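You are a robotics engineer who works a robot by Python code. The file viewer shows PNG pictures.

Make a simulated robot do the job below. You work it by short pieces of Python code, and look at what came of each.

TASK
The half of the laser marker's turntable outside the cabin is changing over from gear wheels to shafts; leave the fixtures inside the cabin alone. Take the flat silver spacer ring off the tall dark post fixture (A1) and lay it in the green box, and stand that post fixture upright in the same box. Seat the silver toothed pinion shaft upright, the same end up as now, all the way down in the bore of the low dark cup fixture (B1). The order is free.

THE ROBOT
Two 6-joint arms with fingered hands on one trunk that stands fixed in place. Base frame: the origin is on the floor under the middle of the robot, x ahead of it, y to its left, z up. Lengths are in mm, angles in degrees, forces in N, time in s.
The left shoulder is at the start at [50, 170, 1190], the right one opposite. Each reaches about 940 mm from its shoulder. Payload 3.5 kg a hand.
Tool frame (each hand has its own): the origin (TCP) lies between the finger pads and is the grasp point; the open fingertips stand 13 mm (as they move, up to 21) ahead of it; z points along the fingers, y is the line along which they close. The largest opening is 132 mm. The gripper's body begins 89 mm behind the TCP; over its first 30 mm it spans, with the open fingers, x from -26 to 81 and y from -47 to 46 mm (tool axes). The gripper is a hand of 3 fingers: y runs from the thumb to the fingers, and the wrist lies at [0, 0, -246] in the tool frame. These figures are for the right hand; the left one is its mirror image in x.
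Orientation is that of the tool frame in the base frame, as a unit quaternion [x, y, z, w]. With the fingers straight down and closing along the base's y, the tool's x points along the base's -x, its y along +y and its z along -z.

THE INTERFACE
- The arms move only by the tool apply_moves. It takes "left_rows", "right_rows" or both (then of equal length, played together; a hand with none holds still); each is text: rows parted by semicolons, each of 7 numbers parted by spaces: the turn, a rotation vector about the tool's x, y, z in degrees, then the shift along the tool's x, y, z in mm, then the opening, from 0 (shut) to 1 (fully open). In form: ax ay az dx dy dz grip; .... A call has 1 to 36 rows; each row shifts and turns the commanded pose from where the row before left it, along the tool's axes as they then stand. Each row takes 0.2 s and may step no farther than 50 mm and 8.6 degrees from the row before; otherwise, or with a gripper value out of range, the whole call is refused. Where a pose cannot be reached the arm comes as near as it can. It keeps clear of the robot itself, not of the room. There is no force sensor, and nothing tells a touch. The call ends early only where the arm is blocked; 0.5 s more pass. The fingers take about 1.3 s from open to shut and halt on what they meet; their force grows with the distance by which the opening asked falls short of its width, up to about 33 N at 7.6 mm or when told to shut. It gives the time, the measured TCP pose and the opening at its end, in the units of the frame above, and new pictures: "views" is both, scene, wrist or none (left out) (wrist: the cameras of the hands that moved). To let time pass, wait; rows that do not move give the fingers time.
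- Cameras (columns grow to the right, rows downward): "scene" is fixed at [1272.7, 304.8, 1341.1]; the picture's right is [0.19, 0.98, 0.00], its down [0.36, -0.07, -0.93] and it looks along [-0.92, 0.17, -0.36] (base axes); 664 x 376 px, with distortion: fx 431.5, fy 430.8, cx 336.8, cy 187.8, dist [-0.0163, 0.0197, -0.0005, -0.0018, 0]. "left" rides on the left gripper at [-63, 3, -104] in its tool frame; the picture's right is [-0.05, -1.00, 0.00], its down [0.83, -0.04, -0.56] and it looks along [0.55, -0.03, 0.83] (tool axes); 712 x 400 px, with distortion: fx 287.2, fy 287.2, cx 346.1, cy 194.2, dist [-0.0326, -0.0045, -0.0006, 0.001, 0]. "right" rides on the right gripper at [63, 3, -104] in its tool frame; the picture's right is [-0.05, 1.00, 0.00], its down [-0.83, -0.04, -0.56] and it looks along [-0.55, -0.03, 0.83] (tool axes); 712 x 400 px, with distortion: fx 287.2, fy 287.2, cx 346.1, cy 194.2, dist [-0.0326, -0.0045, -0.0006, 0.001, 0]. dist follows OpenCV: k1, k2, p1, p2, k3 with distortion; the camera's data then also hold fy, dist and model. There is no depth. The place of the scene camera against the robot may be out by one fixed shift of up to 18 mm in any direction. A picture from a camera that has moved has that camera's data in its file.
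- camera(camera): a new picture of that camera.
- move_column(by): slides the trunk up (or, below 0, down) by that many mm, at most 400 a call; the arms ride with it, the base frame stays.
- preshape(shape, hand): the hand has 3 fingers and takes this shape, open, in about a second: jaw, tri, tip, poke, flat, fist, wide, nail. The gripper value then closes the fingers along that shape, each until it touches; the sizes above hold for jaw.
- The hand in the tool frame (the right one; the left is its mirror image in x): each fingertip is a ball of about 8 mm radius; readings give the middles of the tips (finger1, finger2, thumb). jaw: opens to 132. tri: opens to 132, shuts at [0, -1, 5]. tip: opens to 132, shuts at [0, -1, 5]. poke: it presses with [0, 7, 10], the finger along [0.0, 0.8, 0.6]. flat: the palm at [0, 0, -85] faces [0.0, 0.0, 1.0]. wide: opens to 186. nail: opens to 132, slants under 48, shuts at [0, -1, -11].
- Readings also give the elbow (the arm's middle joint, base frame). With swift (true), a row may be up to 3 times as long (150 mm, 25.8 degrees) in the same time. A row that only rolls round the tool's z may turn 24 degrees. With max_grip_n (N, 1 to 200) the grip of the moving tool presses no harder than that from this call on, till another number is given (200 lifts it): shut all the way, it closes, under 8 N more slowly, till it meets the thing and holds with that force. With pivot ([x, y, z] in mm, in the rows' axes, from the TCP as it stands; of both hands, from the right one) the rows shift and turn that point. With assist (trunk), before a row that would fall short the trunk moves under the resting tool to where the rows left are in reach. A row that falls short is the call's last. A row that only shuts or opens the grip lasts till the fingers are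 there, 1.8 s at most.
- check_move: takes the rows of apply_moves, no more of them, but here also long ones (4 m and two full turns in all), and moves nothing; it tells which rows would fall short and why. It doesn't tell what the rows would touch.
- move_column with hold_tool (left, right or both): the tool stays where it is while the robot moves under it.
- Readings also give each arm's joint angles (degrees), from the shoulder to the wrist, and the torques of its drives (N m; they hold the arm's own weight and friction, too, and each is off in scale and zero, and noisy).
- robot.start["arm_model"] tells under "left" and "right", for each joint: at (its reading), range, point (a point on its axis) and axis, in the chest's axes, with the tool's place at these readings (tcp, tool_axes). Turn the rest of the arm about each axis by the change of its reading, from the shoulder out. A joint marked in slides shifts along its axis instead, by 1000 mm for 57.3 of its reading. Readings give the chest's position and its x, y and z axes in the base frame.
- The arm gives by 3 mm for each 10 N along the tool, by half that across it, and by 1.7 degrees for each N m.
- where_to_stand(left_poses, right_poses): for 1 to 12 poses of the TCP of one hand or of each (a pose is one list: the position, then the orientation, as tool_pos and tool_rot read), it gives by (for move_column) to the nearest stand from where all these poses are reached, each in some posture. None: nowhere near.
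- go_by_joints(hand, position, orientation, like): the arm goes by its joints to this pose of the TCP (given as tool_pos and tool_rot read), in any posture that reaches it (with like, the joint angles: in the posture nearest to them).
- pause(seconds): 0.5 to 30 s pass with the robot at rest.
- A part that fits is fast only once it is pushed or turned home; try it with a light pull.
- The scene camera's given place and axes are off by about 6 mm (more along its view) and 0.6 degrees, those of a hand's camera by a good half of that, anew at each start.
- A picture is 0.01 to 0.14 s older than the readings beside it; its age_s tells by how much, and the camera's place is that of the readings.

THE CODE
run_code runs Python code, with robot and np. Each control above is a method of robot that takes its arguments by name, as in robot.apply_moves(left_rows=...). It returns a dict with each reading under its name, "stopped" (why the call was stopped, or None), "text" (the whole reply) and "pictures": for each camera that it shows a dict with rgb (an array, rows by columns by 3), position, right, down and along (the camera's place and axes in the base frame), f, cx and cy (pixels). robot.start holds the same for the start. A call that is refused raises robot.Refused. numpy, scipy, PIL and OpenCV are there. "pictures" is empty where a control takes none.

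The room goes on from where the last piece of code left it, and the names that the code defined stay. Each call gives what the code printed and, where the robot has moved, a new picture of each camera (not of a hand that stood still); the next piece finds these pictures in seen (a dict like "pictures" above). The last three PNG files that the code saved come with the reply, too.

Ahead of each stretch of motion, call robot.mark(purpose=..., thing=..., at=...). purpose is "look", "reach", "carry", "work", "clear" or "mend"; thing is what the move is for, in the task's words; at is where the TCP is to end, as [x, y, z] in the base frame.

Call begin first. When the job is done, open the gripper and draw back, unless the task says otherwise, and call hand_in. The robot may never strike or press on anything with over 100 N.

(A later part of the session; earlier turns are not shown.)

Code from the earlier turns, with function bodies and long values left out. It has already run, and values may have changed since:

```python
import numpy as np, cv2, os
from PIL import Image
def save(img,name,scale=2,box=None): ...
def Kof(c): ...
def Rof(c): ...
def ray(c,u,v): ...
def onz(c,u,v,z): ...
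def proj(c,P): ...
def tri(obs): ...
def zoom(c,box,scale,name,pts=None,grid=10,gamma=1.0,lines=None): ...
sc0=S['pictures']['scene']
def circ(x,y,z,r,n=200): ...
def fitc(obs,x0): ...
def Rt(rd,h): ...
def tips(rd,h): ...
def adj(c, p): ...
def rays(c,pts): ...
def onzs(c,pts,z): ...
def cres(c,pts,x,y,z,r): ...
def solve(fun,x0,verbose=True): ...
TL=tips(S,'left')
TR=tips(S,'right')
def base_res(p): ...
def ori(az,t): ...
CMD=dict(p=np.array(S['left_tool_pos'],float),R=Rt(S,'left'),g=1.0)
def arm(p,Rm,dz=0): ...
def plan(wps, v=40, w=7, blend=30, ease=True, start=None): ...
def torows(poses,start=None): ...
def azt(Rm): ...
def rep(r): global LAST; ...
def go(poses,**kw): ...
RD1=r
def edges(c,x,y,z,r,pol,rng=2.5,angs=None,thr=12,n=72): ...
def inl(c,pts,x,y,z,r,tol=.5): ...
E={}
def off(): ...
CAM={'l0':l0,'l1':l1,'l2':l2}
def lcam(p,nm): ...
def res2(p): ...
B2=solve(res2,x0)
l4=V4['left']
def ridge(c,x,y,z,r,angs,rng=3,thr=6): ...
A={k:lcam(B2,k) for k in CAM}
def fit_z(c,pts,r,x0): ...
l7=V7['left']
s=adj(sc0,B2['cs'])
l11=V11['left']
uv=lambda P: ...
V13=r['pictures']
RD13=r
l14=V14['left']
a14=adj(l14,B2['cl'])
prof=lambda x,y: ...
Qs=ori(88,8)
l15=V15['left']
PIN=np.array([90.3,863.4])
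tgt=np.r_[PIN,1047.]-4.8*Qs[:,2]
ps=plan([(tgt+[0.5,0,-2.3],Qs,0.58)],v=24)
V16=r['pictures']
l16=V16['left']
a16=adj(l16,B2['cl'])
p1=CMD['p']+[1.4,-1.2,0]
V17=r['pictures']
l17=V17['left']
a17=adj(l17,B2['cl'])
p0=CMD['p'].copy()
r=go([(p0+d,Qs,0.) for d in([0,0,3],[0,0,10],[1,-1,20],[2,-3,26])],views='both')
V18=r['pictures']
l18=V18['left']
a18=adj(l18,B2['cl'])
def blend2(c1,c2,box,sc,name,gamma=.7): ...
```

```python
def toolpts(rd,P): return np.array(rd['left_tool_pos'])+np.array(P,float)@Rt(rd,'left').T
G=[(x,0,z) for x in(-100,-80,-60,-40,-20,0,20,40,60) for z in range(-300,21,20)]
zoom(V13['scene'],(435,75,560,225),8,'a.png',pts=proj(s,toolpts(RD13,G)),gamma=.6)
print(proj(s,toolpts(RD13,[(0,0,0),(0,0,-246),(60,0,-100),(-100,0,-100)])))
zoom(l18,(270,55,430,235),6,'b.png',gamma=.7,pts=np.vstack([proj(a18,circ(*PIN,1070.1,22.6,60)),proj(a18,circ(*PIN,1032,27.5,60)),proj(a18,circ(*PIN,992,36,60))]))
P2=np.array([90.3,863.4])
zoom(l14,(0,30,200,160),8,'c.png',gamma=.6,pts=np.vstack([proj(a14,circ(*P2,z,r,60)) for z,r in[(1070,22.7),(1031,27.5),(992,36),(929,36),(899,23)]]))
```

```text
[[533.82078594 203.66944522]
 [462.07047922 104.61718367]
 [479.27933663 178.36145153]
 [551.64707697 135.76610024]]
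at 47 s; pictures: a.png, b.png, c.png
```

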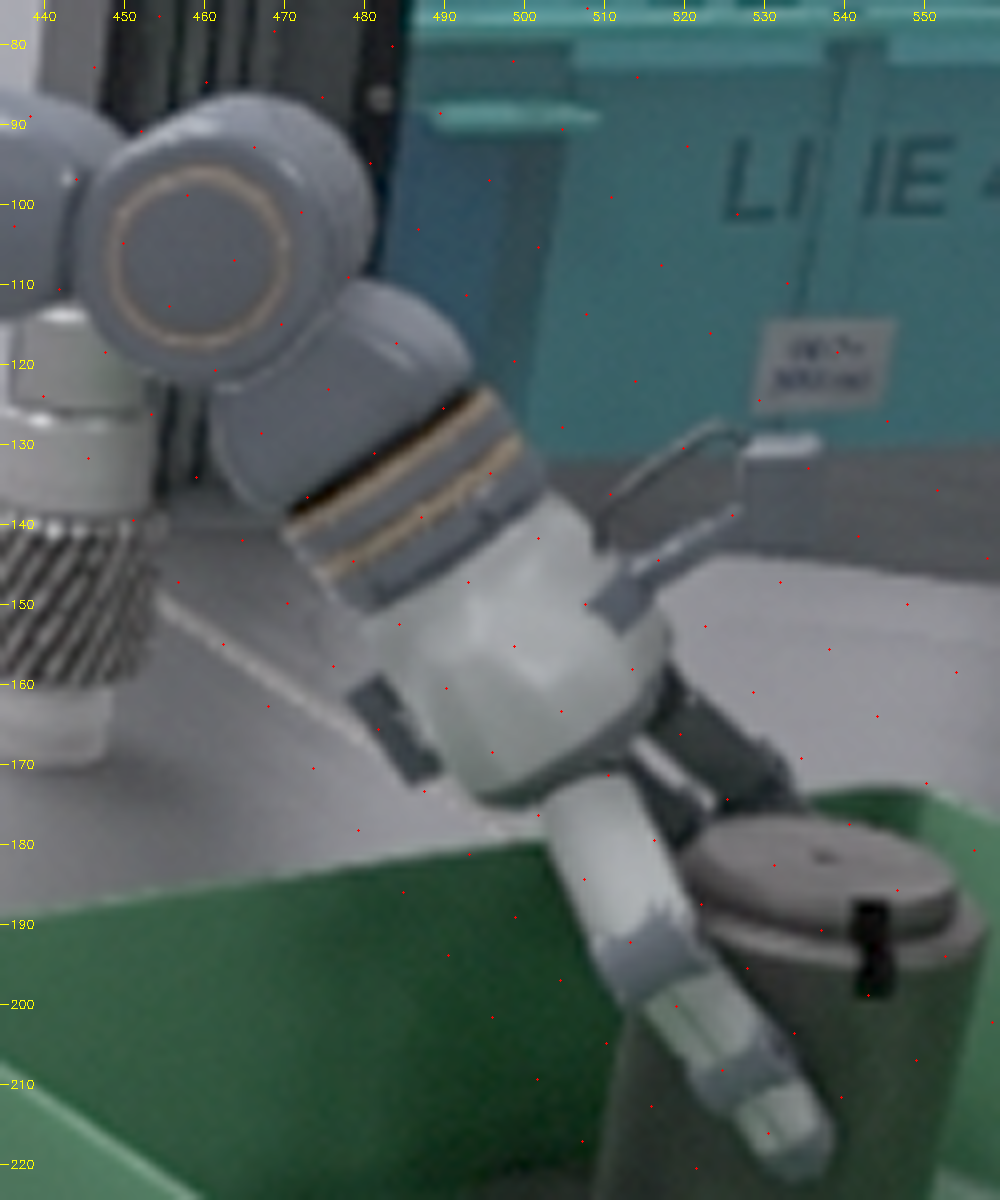

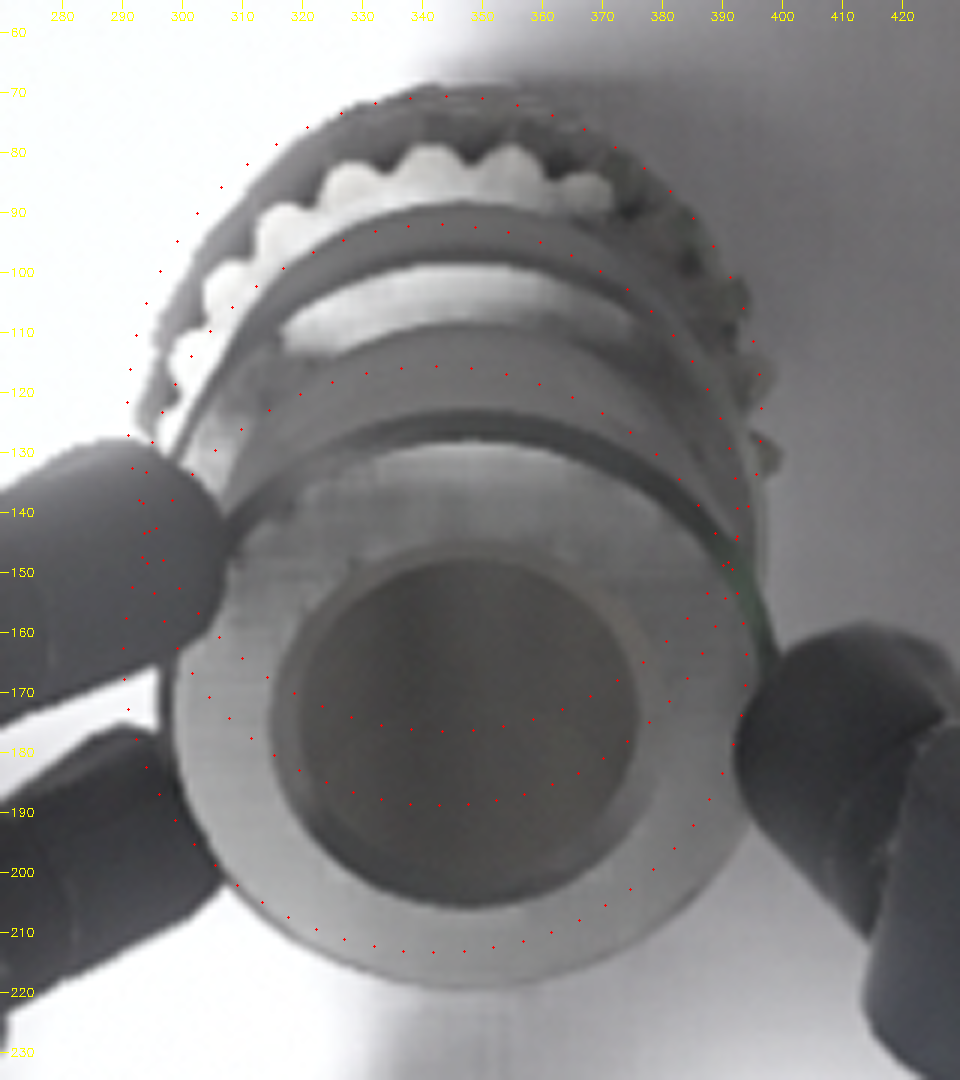

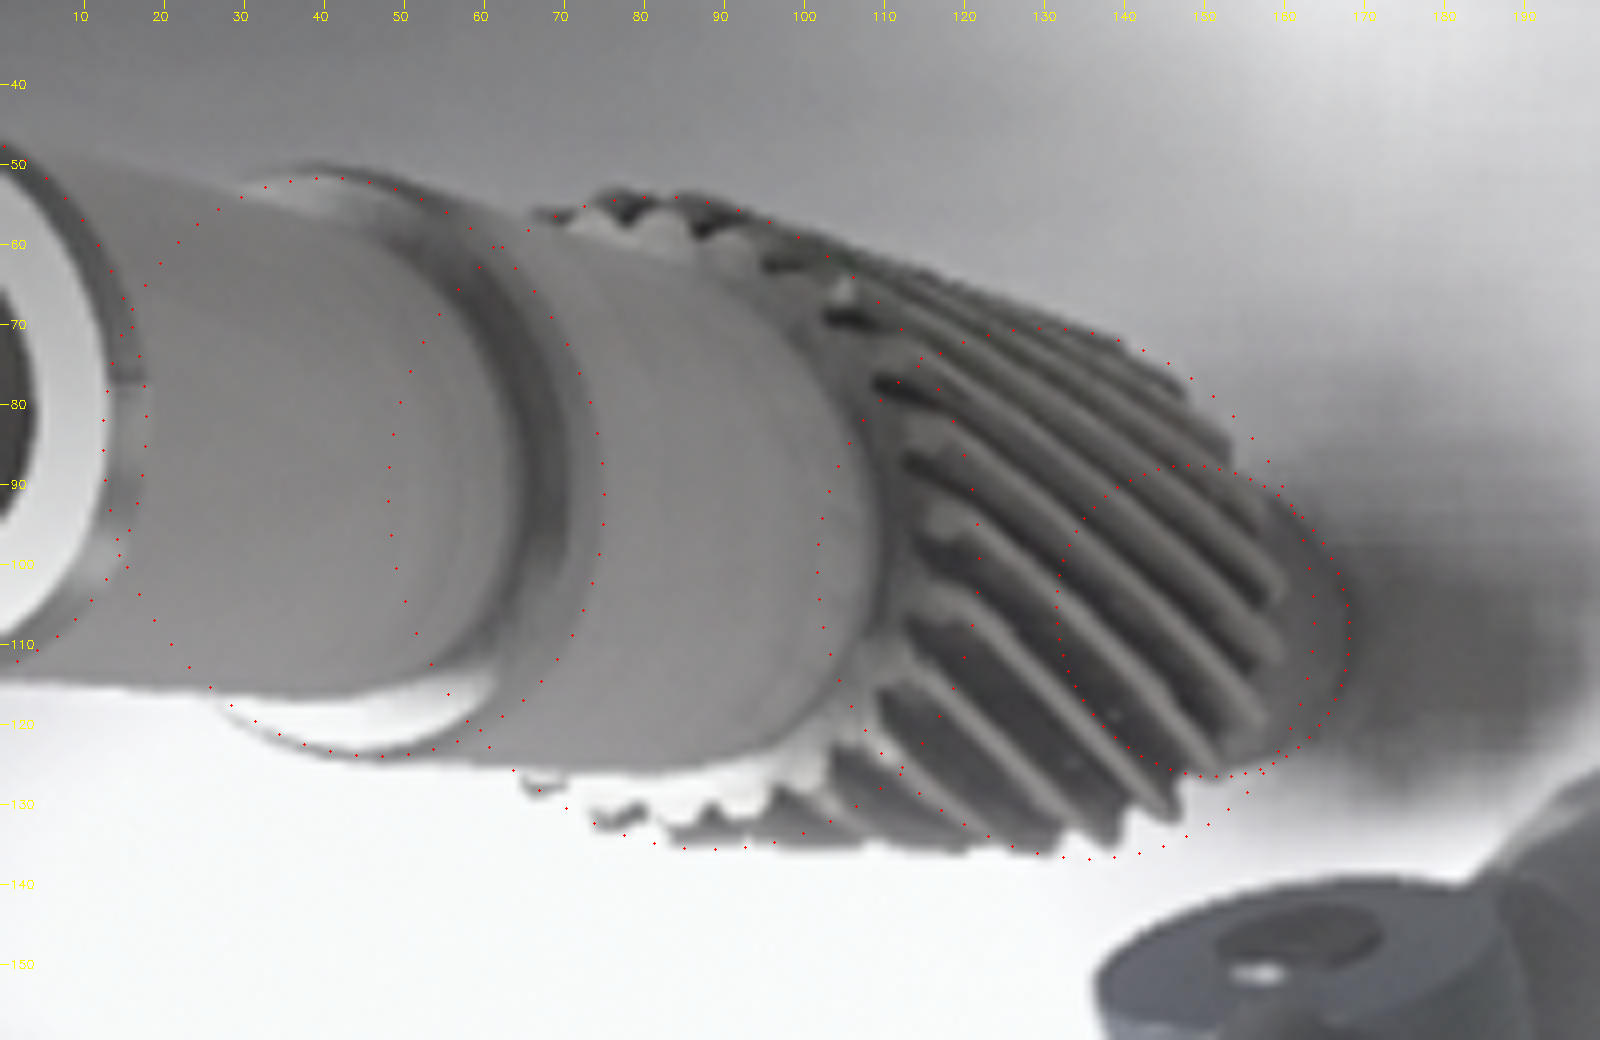

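```python
print('bore floor',[ (z,np.round(onz(A['l0'],341,160.3,z)[:2]-B2['cup'],1)) for z in(915,920,925,930)])
AZ=86.6;Qh=ori(AZ,90)
pinpts=np.vstack([circ(*PIN,z,r,24) for z,r in[(1072,22.7),(1052,22.7),(1032,27.5),(1012,27.5),(992,36),(975,36),(955,36),(935,36),(900,23)]])
def clear(p,Q,pts=pinpts):
    T=(pts-p)@Q
    def box(lo,hi): return np.linalg.norm(np.maximum(0,np.maximum(np.array(lo)-T,T-np.array(hi))),axis=1).min()
    def cap(a,b,r):
        a=np.array(a,float);b=np.array(b,float);t=np.clip((T-a)@(b-a)/((b-a)@(b-a)),0,1);return np.linalg.norm(T-a-t[:,None]*(b-a),axis=1).min()-r
    f=min(cap((x,sg*a[0],a[1]),(x,sg*b[0],b[1]),10) for x,sg in((-12,1),(12,1),(0,-1)) for a,b in(((23,-88),(58,-50)),((58,-50),(63,-16)),((63,-16),(64,5))))
    return round(box((-35,-50,-140),(43,50,-85))),round(box((-85,-15,-135),(-30,20,-92))),round(f)
rel=[(np.array([92.2,861.5,1073.]),Qs,0.),(np.array([92.2,861.5,1073.]),Qs,0.36),(np.array([92.2,861.5,1073.]),Qs,0.6)]
st=dict(p=rel[-1][0],R=Qs,g=0.6)
rad=np.array([np.cos(np.radians(AZ)),np.sin(np.radians(AZ)),0])
PT=lambda d,z:np.r_[PIN,z]+d*rad
ps=plan([(PT(-20,1070),ori(AZ,24),0.85),(PT(-42,1010),ori(AZ,62),0.9),(PT(-22,964),Qh,0.9)],v=36,w=7.5,start=st,blend=25)
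for p,Q,g in ps: print(np.round(p),azt(Q)[1],arm(p,Q),clear(p,Q))
gp=PT(39,962);print(clear(gp,Qh),arm(gp,Qh))
Qc=ori(118,90);CUP=np.array([351.8,497.8])
more=[(gp,Qh,0.9),(gp+[0,0,76],Qh,0.9),(np.r_[CUP,1038]+39*Qc[:,2],Qc,0.9),(np.r_[CUP,985]+39*Qc[:,2],Qc,0.9)]
print([arm(p,Q) for p,Q,_ in more])
print(robot.check_move(left_rows=torows(rel+ps+more))['text'])
```

```text
bore floor [(915, array([-24.9,  -0.7])), (920, array([-22.3,  -0.7])), (925, array([-19.7,  -0.8])), (930, array([-17.2,  -0.8]))]
[  92.  859. 1073.] 10.23 (658, 91) (82, 96, 30)
[  91.  853. 1072.] 15.43 (629, 85) (81, 96, 30)
[  89.  845. 1069.] 22.86 (589, 78) (81, 94, 31)
[  89.  840. 1060.] 30.32 (552, 68) (75, 85, 33)
[  89.  835. 1048.] 37.78 (518, 58) (69, 77, 33)
[  88.  831. 1036.] 45.24 (487, 47) (67, 74, 31)
[  88.  827. 1025.] 52.7 (461, 35) (68, 74, 31)
[  88.  823. 1013.] 60.16 (443, 23) (75, 78, 31)
[  88.  825. 1001.] 67.62 (438, 10) (81, 79, 27)
[ 88. 831. 989.] 75.08 (445, 3) (79, 80, 23)
[ 89. 836. 976.] 82.54 (460, 16) (74, 83, 22)
[ 89. 840. 968.] 87.76 (474, 24) (72, 79, 21)
[ 89. 841. 964.] 90.0 (482, 28) (71, 78, 20)
(10, 17, 4) (537, 25)
[(537, 25), (510, 17), (451, 98), (471, 97)]
left hand would fall short: row 19, 20 (row 19: joint 3 at its end (1 is at the shoulder); short by 301.0 mm and 21.0 degrees; another posture of the arm reaches the last pose; with assist the robot looks for a place from which the rows are in reach)
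left fingertips at the last pose, as now bent (base frame): [[308.0, 526.0, 1000.0], [308.0, 526.0, 976.0], [356.0, 549.0, 988.0]]
at 47 s; pictures: scene
```

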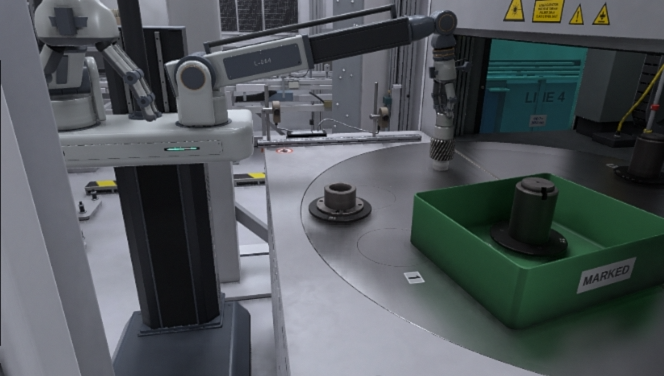

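```python
SH=np.array([49.7,170.8])
def carry_wps(axis0,az0,axis1,az1,z0,z1,dep,n=5,g=0.):
    w0=axis0-(246.4-dep)*ori(az0,90)[:2,2]-SH;w1=axis1-(246.4-dep)*ori(az1,90)[:2,2]-SH
    out=[]
    for f in np.linspace(0,1,n+1)[1:]:
        a=np.arctan2(w0[1],w0[0])*(1-f)+f*np.arctan2(w1[1],w1[0]);h=np.linalg.norm(w0)*(1-f)+f*np.linalg.norm(w1)
        Q=ori(az0+(az1-az0)*f,90);w=SH+h*np.array([np.cos(a),np.sin(a)])
        out.append((np.r_[w,z0+(z1-z0)*min(1,f*2)]+246.4*Q[:,2],Q,g))
    return out
cw=carry_wps(PIN,AZ,CUP,118,990,1040,39,g=.9)
more=[(gp,Qh,0.9),(gp+[0,0,28],Qh,0.9)]+cw+[(np.r_[CUP,983]+39*Qc[:,2],Qc,0.9),(np.r_[CUP,990]-20*Qc[:,2],Qc,0.9)]
print([(np.round(p).tolist(),arm(p,Q)) for p,Q,_ in more])
print(robot.check_move(left_rows=torows(rel+ps+more))['text'])
```

```text
[([93.0, 902.0, 962.0], (537, 25)), ([93.0, 902.0, 990.0], (526, 22)), ([174.0, 871.0, 1010.0], (507, 28)), ([242.0, 814.0, 1030.0], (489, 43)), ([293.0, 734.0, 1040.0], (474, 61)), ([324.0, 639.0, 1040.0], (462, 79)), ([333.0, 532.0, 1040.0], (450, 98)), ([333.0, 532.0, 983.0], (472, 97)), ([361.0, 480.0, 990.0], (481, 104))]
every row is in reach
left fingertips at the last pose, as now bent (base frame): [[336.0, 474.0, 1005.0], [336.0, 474.0, 981.0], [384.0, 497.0, 993.0]]
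at 47 s; pictures: scene
```

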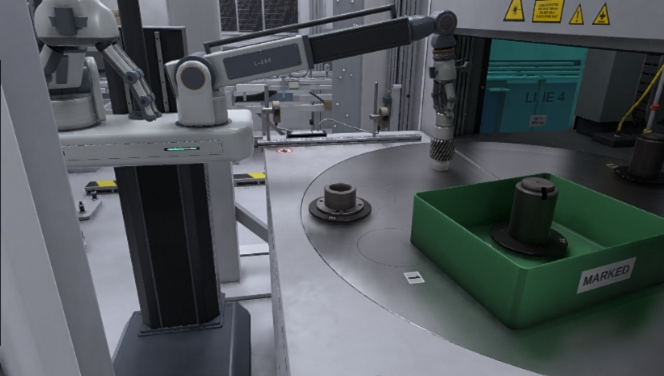

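```python
robot.mark(purpose='mend',thing='pinion shaft',at=[93,902,962])
r=go(rel,views='both');V19=r['pictures'];RD19=r
l19=V19['left'];a19=adj(l19,B2['cl'])
zoom(l19,(270,55,430,235),6,'b.png',gamma=.7,pts=np.vstack([proj(a19,circ(*PIN,1070.1,22.6,60)),proj(a19,circ(*PIN,1032,27.5,60)),proj(a19,circ(*PIN,992,36,60))]))
```

```text
t 49.0 stop None pos [90.1, 862.5, 1074.0] cmd [  92.2  861.5 1073. ] az,tilt,roll [87.81  8.27 -0.  ] w 77.7
 tips [[-12.1, 46.8, 4.2], [11.8, 47.0, 5.1], [-0.5, -48.2, 4.0]] q [86.6, 101.3, 0.0, 14.3, -0.1, -93.0, 91.2] tq [0.8, 10.56, 0.21, 5.74, -0.05, 0.23, 0.02] chest [0.1, 2.2, 1189.0]
at 49 s; pictures: scene, left, b.png
```

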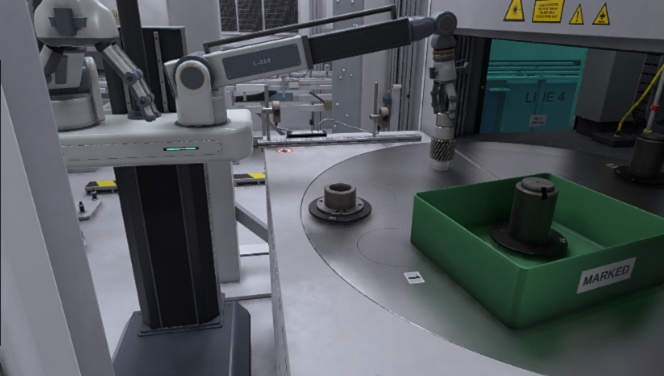

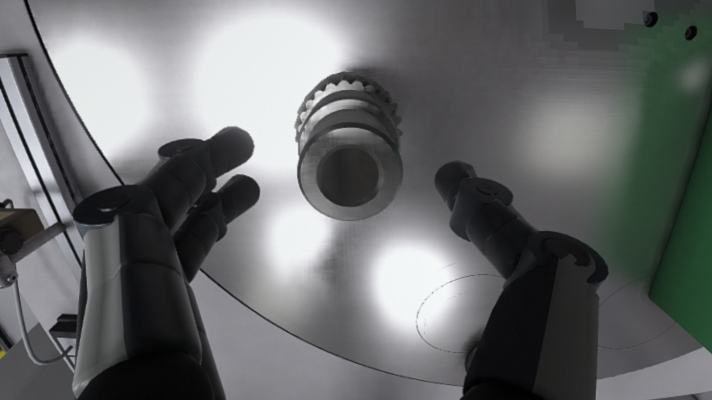

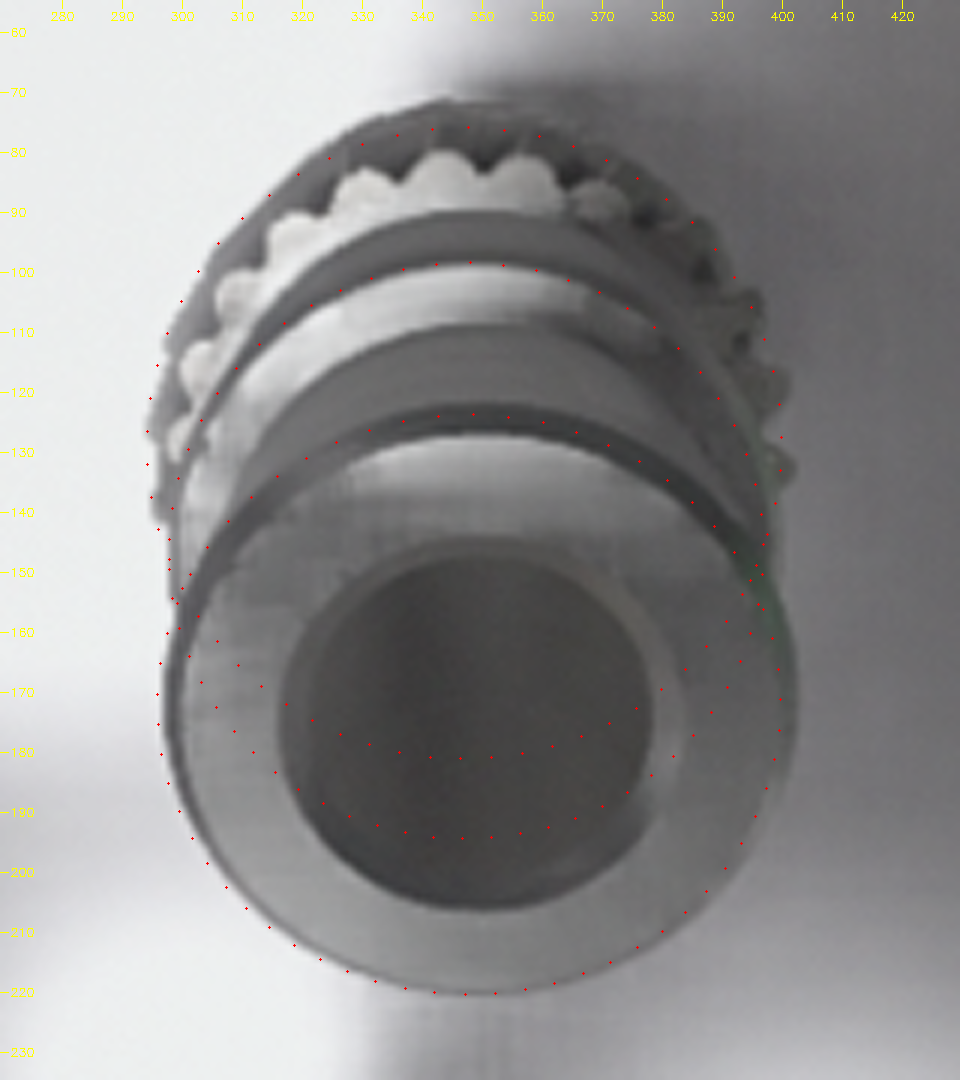

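```python
r=go(ps,views='both');V20=r['pictures'];RD20=r
l20=V20['left'];a20=adj(l20,B2['cl'])
zoom(l20,(150,0,560,400),3,'b.png',gamma=.7,grid=20,pts=np.vstack([proj(a20,circ(*PIN,z,rr,60)) for z,rr in[(1031,27.5),(992,36),(935,36),(899,23)]]))
zoom(V20['scene'],(330,90,480,195),8,'c.png',gamma=.7)
```

```text
t 51.9 stop None pos [87.5, 840.1, 966.1] cmd [ 89.  841.4 964. ] az,tilt,roll [8.662e+01 8.992e+01 6.000e-02] w 118.9
 tips [[-11.7, 67.0, 6.2], [11.9, 67.1, 5.7], [-0.6, -69.1, 4.2]] q [86.9, 62.4, 0.0, 3.4, -0.6, 27.6, 90.5] tq [0.68, 7.4, 0.56, -16.91, -0.06, 1.01, -0.04] chest [0.0, 1.9, 1189.0]
at 52 s; pictures: scene, left, b.png, c.png
```

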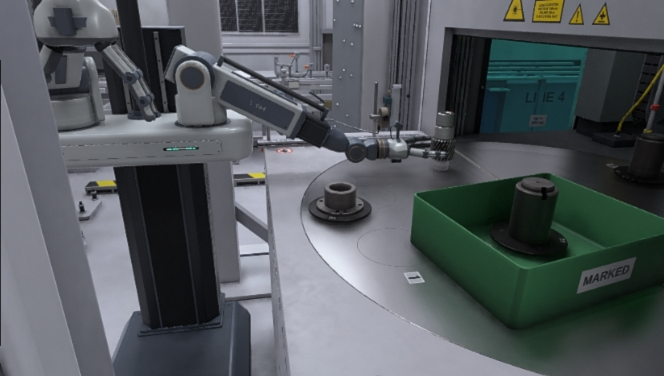

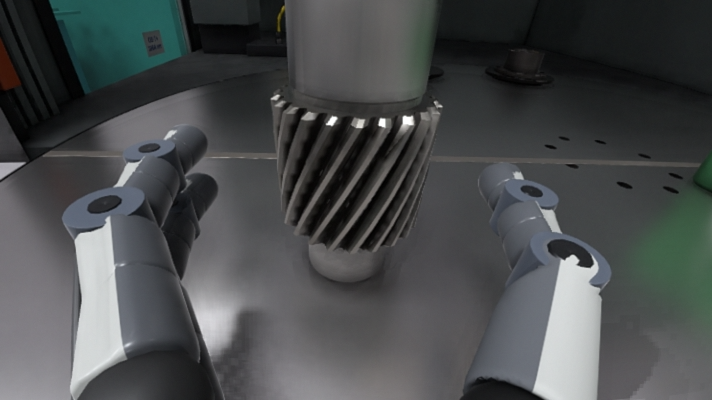

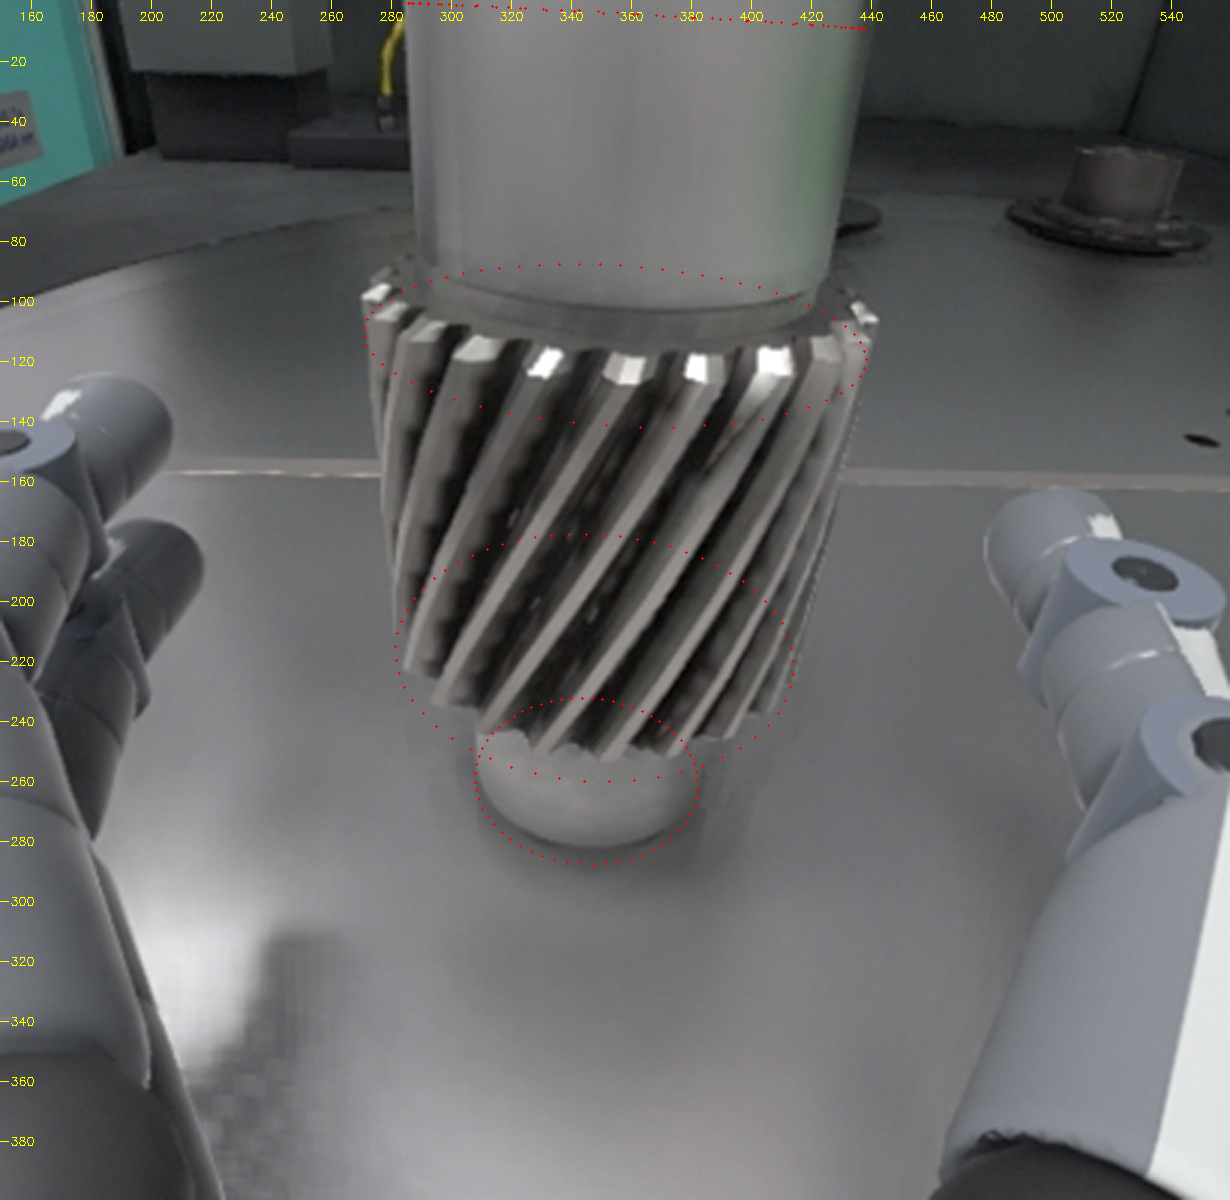

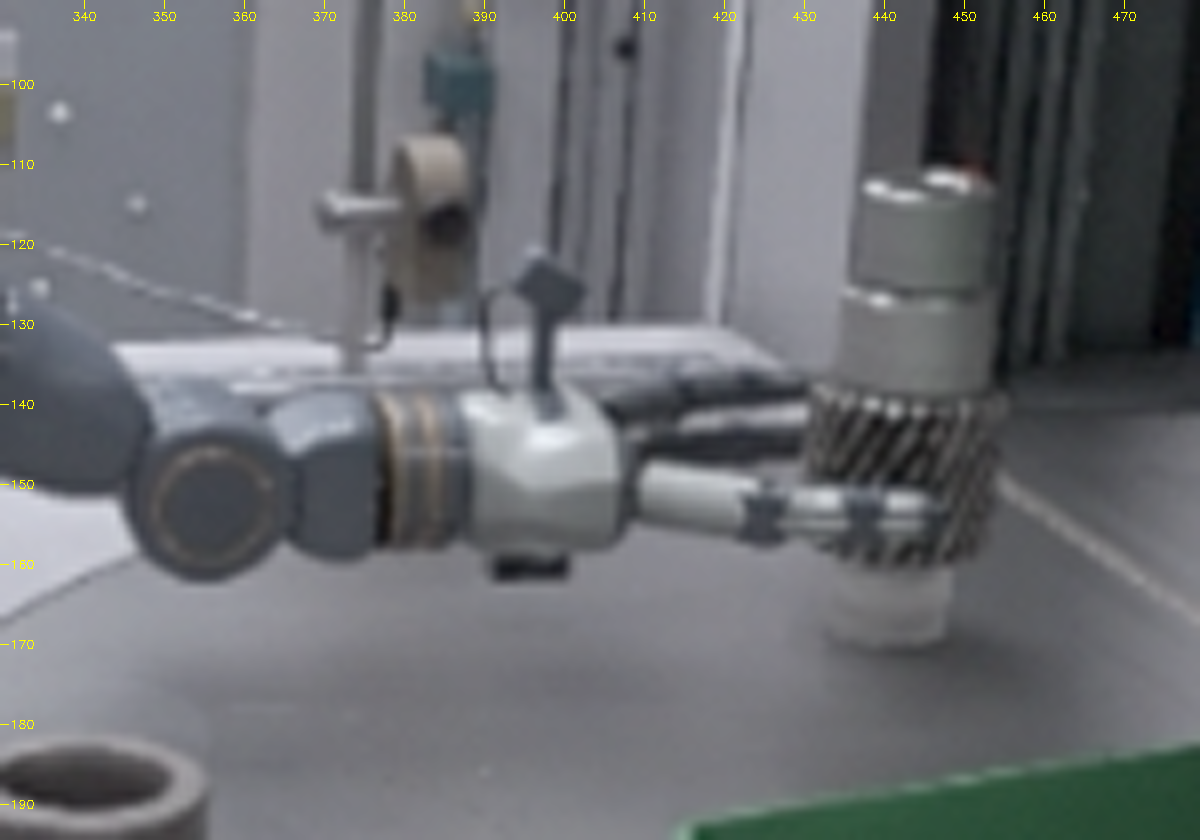

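```python
CAM.update(l4=l4,l7=l7,l11=l11,l14=l14,l15=l15,l16=l16,l19=l19,l20=l20)
A={k:adj(CAM[k],B2['cl']) for k in CAM}
holes0=np.array([[396.3+61.5*np.cos(a),1002+61.5*np.sin(a),897.5] for a in np.radians(-120+45*np.arange(8))])
H={}
def blob(c,u,v,rad):
    g=c['rgb'].astype(float).mean(2);h,w=g.shape
    if u<rad+1 or v<rad+1 or u>w-rad-2 or v>h-rad-2: return None
    for it in range(4):
        x0,y0=int(round(u))-rad,int(round(v))-rad
        if x0<0 or y0<0 or x0+2*rad>=w or y0+2*rad>=h: return None
        P=g[y0:y0+2*rad+1,x0:x0+2*rad+1];bg=np.median(np.r_[P[0],P[-1],P[:,0],P[:,-1]])
        m=(P<bg*0.62).astype(np.uint8)
        if m.sum()<6: return None
        cs,_=cv2.findContours(m,cv2.RETR_EXTERNAL,cv2.CHAIN_APPROX_NONE);hull=cv2.convexHull(max(cs,key=len));M=cv2.moments(hull)
        if M['m00']<3: return None
        u,v=x0+M['m10']/M['m00'],y0+M['m01']/M['m00']
    if m[0].any() or m[-1].any() or m[:,0].any() or m[:,-1].any(): return None
    return (u,v)
for k in('l0','l4','l11','l14','l15','l16','l19','l20'):
    q=proj(A[k],holes0)
    for i,(u,v) in enumerate(q):
        b=blob(CAM[k],u,v,13 if k=='l20' and i in(0,1,7,6) else 10)
        if b is not None and np.hypot(b[0]-u,b[1]-v)<9: H[k,i]=b;print(k,i,np.round(b,1),np.round(np.array(b)-[u,v],1))
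zoom(l20,(530,120,712,210),8,'a.png',gamma=.6,pts=proj(A['l20'],holes0))
zoom(l20,(260,70,450,300),5,'b.png',gamma=.8)
for k,angs in(('l14',np.arange(0,360,5)),('l15',np.arange(0,360,5)),('l16',np.arange(0,360,5)),('l19',np.arange(0,360,5))):
    e=ridge(A[k],270.3,579.5,897.5,78,angs,rng=3);print(k,'sc1',end='');E[k,'sc1']=inl(A[k],e,270.3,579.5,897.5,78)
e=ridge(A['l14'],530.5,579.5,897.5,78,np.arange(100,260,5),rng=3);E['l14','sc2']=inl(A['l14'],e,530.5,579.5,897.5,78)
```

```text
l0 0 [ 32.1 118. ] [-0.8 -0.4]
l0 1 [20.8 85.7] [ 0.2 -0.2]
l0 7 [ 20.  135.5] [-0.5 -0.5]
l4 0 [24.  81.6] [ 0.4 -1.1]
l11 4 [145.9 135.5] [ 2.1 -3.3]
l11 5 [109.  153.1] [ 1.5 -4.1]
l14 0 [376.9  32.3] [-0.7 -1.3]
l14 1 [416.6  39.6] [-0.5 -0.3]
l14 2 [450.3  15.1] [0.5 0.2]
l15 0 [618.6  24.5] [ 0.1 -2. ]
l15 1 [656.   35.5] [ 0.1 -0.7]
l16 0 [675.5  19.1] [-0.1 -1.2]
l19 0 [651.   19.1] [ 1.5 -2. ]
l19 1 [690.6  32.5] [ 1.  -0.3]
l20 0 [624.3 184.9] [ 0.1 -4. ]
l20 3 [644.3 155.8] [ 3.1 -2.6]
l20 4 [599.6 141.5] [ 1.9 -2.9]
l20 7 [572.1 165.4] [ 0.1 -3.9]
l14 sc1  fit [269.26 579.34  78.08] z 897.5 55 / 55 rms 0.11
l15 sc1  fit [270.6  579.11  78.32] z 897.5 30 / 30 rms 0.14
l16 sc1  fit [271.03 578.33  78.42] z 897.5 35 / 35 rms 0.1
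l19 sc1  fit [272.1  577.31  78.9 ] z 897.5 38 / 38 rms 0.12
  fit [530.28 577.45  78.22] z 897.5 26 / 26 rms 0.11
at 52 s; pictures: a.png, b.png
```

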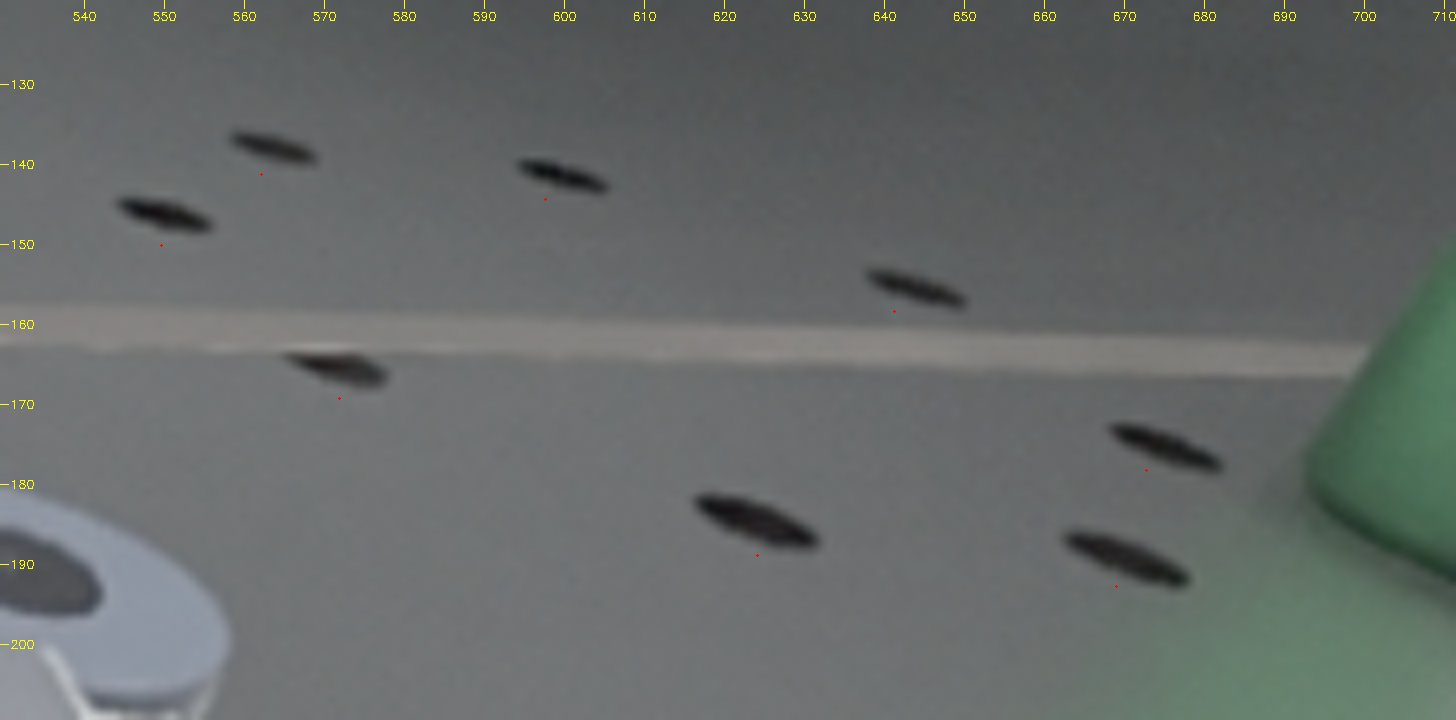

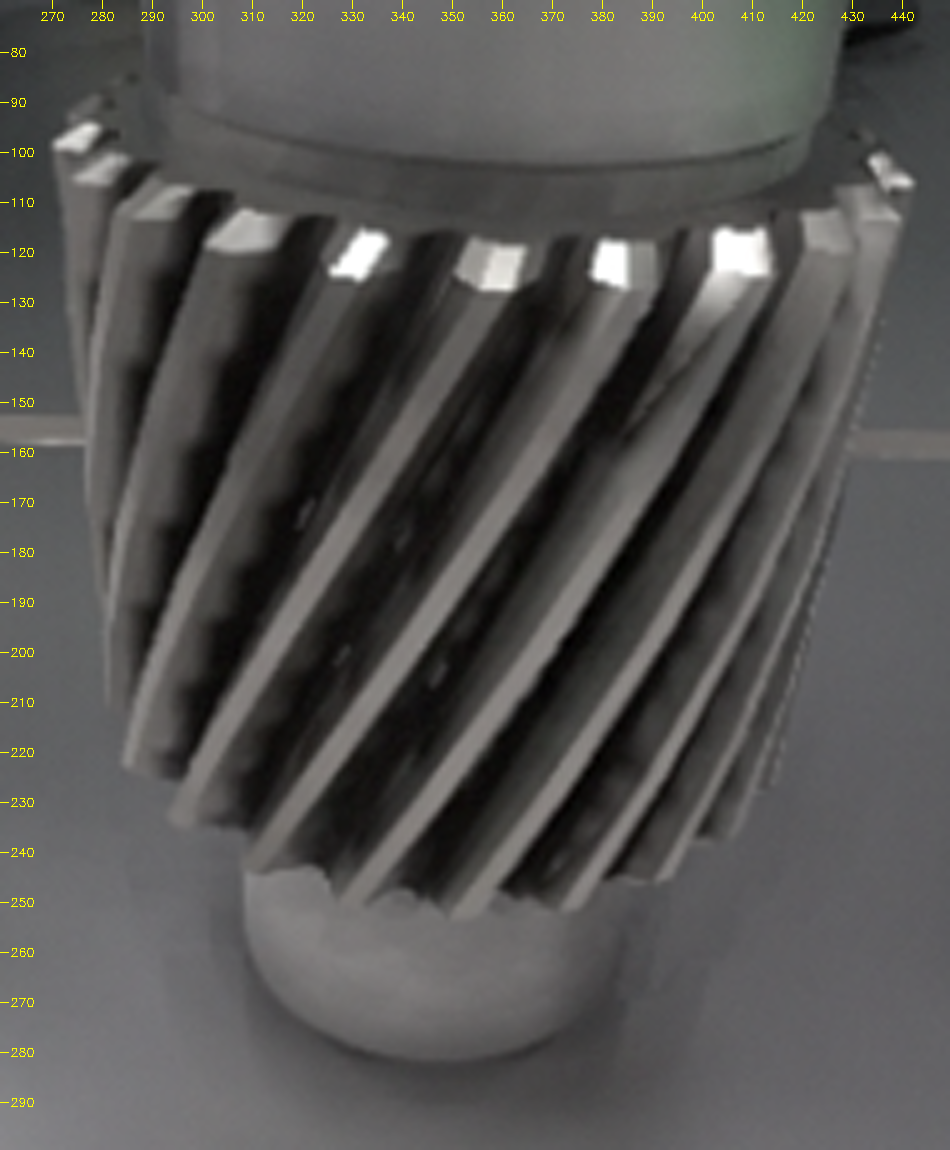

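```python
H['l20',1]=(670.3,189.3);H['l20',2]=(675.3,175.3);H['l20',5]=(563.7,138);H['l20',6]=(550,146.3);H.pop(('l20',7))
M={}
M['l20','gt']=[(270.5,100),(331,126),(358,128),(383,127.5),(409,125),(302,120),(442,107)]
M['l20','gb']=[(285,223),(295,234.5),(310,244),(330,251),(352,253),(372,252),(392,246),(406,237.5)]
M['l20','jb']=[(308.5,250),(317,271),(346,282),(375,273),(384.5,255)]
M['l14','jb']=[(168.5,108),(160,90.5),(162,123)]
M['l14','gb']=[(140,72),(148,78.5),(153.5,85),(152.5,126),(147,131.5),(139,135),(131,136)]
M['l14','top']=[(17.7,84),(0,47.5),(0,113),(11,59)]
M['l14','step']=[(40,50),(75,90),(45,124.3),(30,120)]
M['l15','top']=[(314.3,152),(395.5,152),(354,189.2),(354,110.5)]
M['l16','top']=[(289.2,197),(415.5,197),(352,254),(352,140.5)]
M['l19','top']=[(297,174),(402.7,174),(349,220.5),(349,121.7)]
def res3(p):
    o=[p['cl']/[2,2,3,.25,.25,.25],p['cs']/[10,10,12,.4,.4,.4]]
    px,py=p['post'];cx,cy=p['cup']
    geo=dict(ringo=(px,py,p['zr'],p['rr']),ringi=(px,py,p['zr'],p['ri']),pbase=(px,py,p['zb'],p['rb']),cbase=(cx,cy,p['zb2'],p['rb2']),bore=(cx,cy,p['zc'],p['rbore']),ctop=(cx,cy,p['zc'],p['rc']),sc1=(*p['s1'][:2],p['zt'],p['s1'][2]),sc2=(*p['s2'][:2],p['zt'],p['s2'][2]))
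    hx,hy,hr,ha=p['hol'];an=np.radians(ha+45*np.arange(8));hol=np.c_[hx+hr*np.cos(an),hy+hr*np.sin(an),np.full(8,p['zt'])]
    for nm in CAM:
        o.append(p['n'+nm]/[.6,.6,.6,.1,.1,.1]);c=lcam(p,nm);q=[]
        for key in geo:
            if (nm,key) in E:
                e=E[nm,key][::2];q.append(cres(c,e,*geo[key])/(.2*np.sqrt(len(e)/4)))
        for i in range(8):
            if (nm,i) in H: q.append((proj(c,hol[i])[0]-H[nm,i])/.5)
        ax=p['pin'] if nm in('l14','l15','l16') else p['pin2']
        pg=dict(gt=(p['zgt'],p['rg']),gb=(p['zgb'],p['rg']),jb=(p['zt']+1.5,p['rj']),top=(p['ztop'],p['rtop']),step=(p['zst'],p['rst']))
        for key in pg:
            if (nm,key) in M: q.append(cres(c,M[nm,key],*ax,*pg[key])/.6)
        o.append(np.concatenate(q))
    o.append((p['pin']-p['pin2'])/1.)
    s=adj(sc0,p['cs']);k=.6
    o+=[(proj(s,TL[[0,2]])-[(388.3,103),(311.2,104)])/1,(proj(s,TR[[0,1]])-[(154.5,112),(149,115.5)])/1.5,(proj(s,tips(RD1,'left'))-[(377.4,142),(367.5,142.8),(334,159.3)])/1]
    o+=[cres(s,[(336.3,188),(381.2,188.5),(358.5,179.5),(358.7,196.5)],px,py,p['zr'],p['rr'])/k,cres(s,[(319.7,244),(394.7,246),(358,262.5)],px,py,p['zb'],p['rb'])/k]
    o+=[cres(s,[(308.3,207),(330,219.5),(322,196.7)],cx,cy,p['zb2'],p['rb2'])/k,cres(s,[(323.8,188),(337,192.5),(337,182.7)],cx,cy,p['zc'],p['rc'])/k]
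    o+=[(proj(s,[[*p['pin'],p['ztop']+1.5],[*p['pin'],p['zt']]])-[(445,112.7),(440,167.7)])/.7]
    return o
x0={k:B2[k] for k in('cl','cs','post','cup','zr','rr','ri','zb','rb','zb2','rb2','zc','rc','rbore','zt')}
x0.update(s1=[270.3,579.5,78],s2=[530.5,579.5,78],hol=[396.3,1002,61.5,-120],pin=PIN,pin2=PIN,zgt=995,zgb=938,rg=36,rj=23,ztop=1070,rtop=22.7,zst=1031,rst=27.5,**{'n'+k:np.zeros(6) for k in CAM})
B3=solve(res3,x0)
```

```text
cl [ 0.63  0.03 -1.25 -0.28 -0.4   0.04] +- [0.7 0.5 0.6 0.  0.  0.1]
cs [ 5.92  9.19  7.43 -0.15  0.24 -0.27] +- [2.5 2.6 2.8 0.2 0.2 0.2]
post [531.18 496.63] +- [0.7 0.6]
cup [351.1 496.8] +- [0.8 0.5]
zr 1031.16 +- 0.7
rr 42.25 +- 0.1
ri 31.5 +- 0.1
zb 912.32 +- 1.1
rb 75.07 +- 0.2
zb2 912.12 +- 0.8
rb2 75.23 +- 0.2
zc 962.8 +- 0.7
rc 36.11 +- 0.1
rbore 26.65 +- 0.1
zt 899.55 +- 0.6
s1 [270.73 578.74  78.05] +- [0.6 0.5 0.1]
s2 [531.1  576.79  77.9 ] +- [0.7 0.6 0.1]
hol [ 398.65 1002.35   62.14 -121.37] +- [0.9 0.7 0.2 0.2]
pin [ 91.5  863.18] +- [0.7 0.6]
pin2 [ 91.94 863.4 ] +- [0.8 0.6]
zgt 995.75 +- 0.6
zgb 937.33 +- 0.6
rg 36.54 +- 0.2
rj 23.49 +- 0.2
ztop 1071.45 +- 0.6
rtop 22.85 +- 0.1
zst 1033.0 +- 0.8
rst 28.27 +- 0.2
nl0 [ 0.42 -0.3  -1.03 -0.07  0.01 -0.02] +- [0.5 0.5 0.5 0.1 0.1 0.1]
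nl1 [ 0.22 -0.07 -0.28  0.02 -0.   -0.03] +- [0.4 0.4 0.4 0.1 0.1 0.1]
nl2 [-0.3   0.04  1.16 -0.03 -0.02  0.03] +- [0.3 0.3 0.4 0.1 0.1 0.1]
nl4 [-0.22  0.08 -0.23  0.   -0.07 -0.02] +- [0.6 0.5 0.6 0.1 0.1 0.1]
nl7 [-0.27  0.21 -1.06  0.02  0.04 -0.02] +- [0.5 0.4 0.6 0.1 0.1 0.1]
nl11 [-0.05  0.19 -0.01 -0.03 -0.01 -0.03] +- [0.5 0.5 0.6 0.1 0.1 0.1]
nl14 [ 0.48 -0.18  0.18 -0.04  0.04 -0.03] +- [0.5 0.4 0.4 0.1 0.1 0.1]
nl15 [ 0.08 -0.07  0.22 -0.01  0.01  0.06] +- [0.4 0.4 0.4 0.1 0.1 0.1]
nl16 [-0.23 -0.02 -0.33  0.06 -0.    0.01] +- [0.4 0.4 0.4 0.1 0.1 0.1]
nl19 [-0.23 -0.13  0.94  0.08 -0.01  0.03] +- [0.4 0.5 0.5 0.1 0.1 0.1]
nl20 [ 0.18  0.26  0.41 -0.04 -0.03  0.02] +- [0.4 0.6 0.6 0.1 0.1 0.1]
[0.83, 0.65, 0.84, 0.42, 0.28, 0.36, 0.84, 0.3, 0.36, 0.25, 0.78, 0.75, 0.21, 0.13, 0.45, 0.47, 0.31, 0.42, 0.38, 0.31, 0.75, 0.35, 0.42, 0.53, 0.35, 0.62, 0.75, 0.35, 0.52, 0.33, 0.33, 1.46, 0.51]
at 52 s; pictures: none, as the robot has not moved
```

```python
PIN=np.array([91.8,863.3]);CUP=B3['cup'].copy()
gp=np.r_[PIN,963.]+38.5*Qh[:,2]+1.0*Qh[:,1]+[1.2,0.8,-2.2]
robot.mark(purpose='mend',thing='pinion shaft',at=[93,902,963])
r=go(plan([(gp,Qh,0.88)],v=22),views='both');V21=r['pictures'];RD21=r
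l21=V21['left'];a21=adj(l21,B3['cl'])
PROF=[(1033,28.2),(1005,28.2),(995.7,36.5),(937.3,36.5)]
zoom(l21,(0,0,712,400),2,'b.png',gamma=.8,grid=50,pts=np.vstack([proj(a21,circ(*PIN,z,rr,90)) for z,rr in PROF]))
zoom(V21['scene'],(330,90,480,195),8,'c.png',gamma=.7)
print((np.r_[PIN,963]-r['left_tool_pos'])@Rt(r,'left'))
```

```text
t 53.4 stop None pos [93.7, 902.3, 964.7] cmd [ 94.3 902.6 960.8] az,tilt,roll [86.62 89.76  0.17] w 114.5
 tips [[-11.5, 66.0, 4.6], [12.3, 65.9, 5.0], [-0.3, -67.1, 4.2]] q [86.7, 65.3, 0.0, 6.6, -0.2, 24.7, 90.1] tq [0.87, 8.37, 0.7, -15.41, -0.03, 1.05, 0.04] chest [0.1, 2.0, 1189.0]
[  1.81935492  -0.40857607 -39.03873734]
at 53 s; pictures: scene, left, b.png, c.png
```

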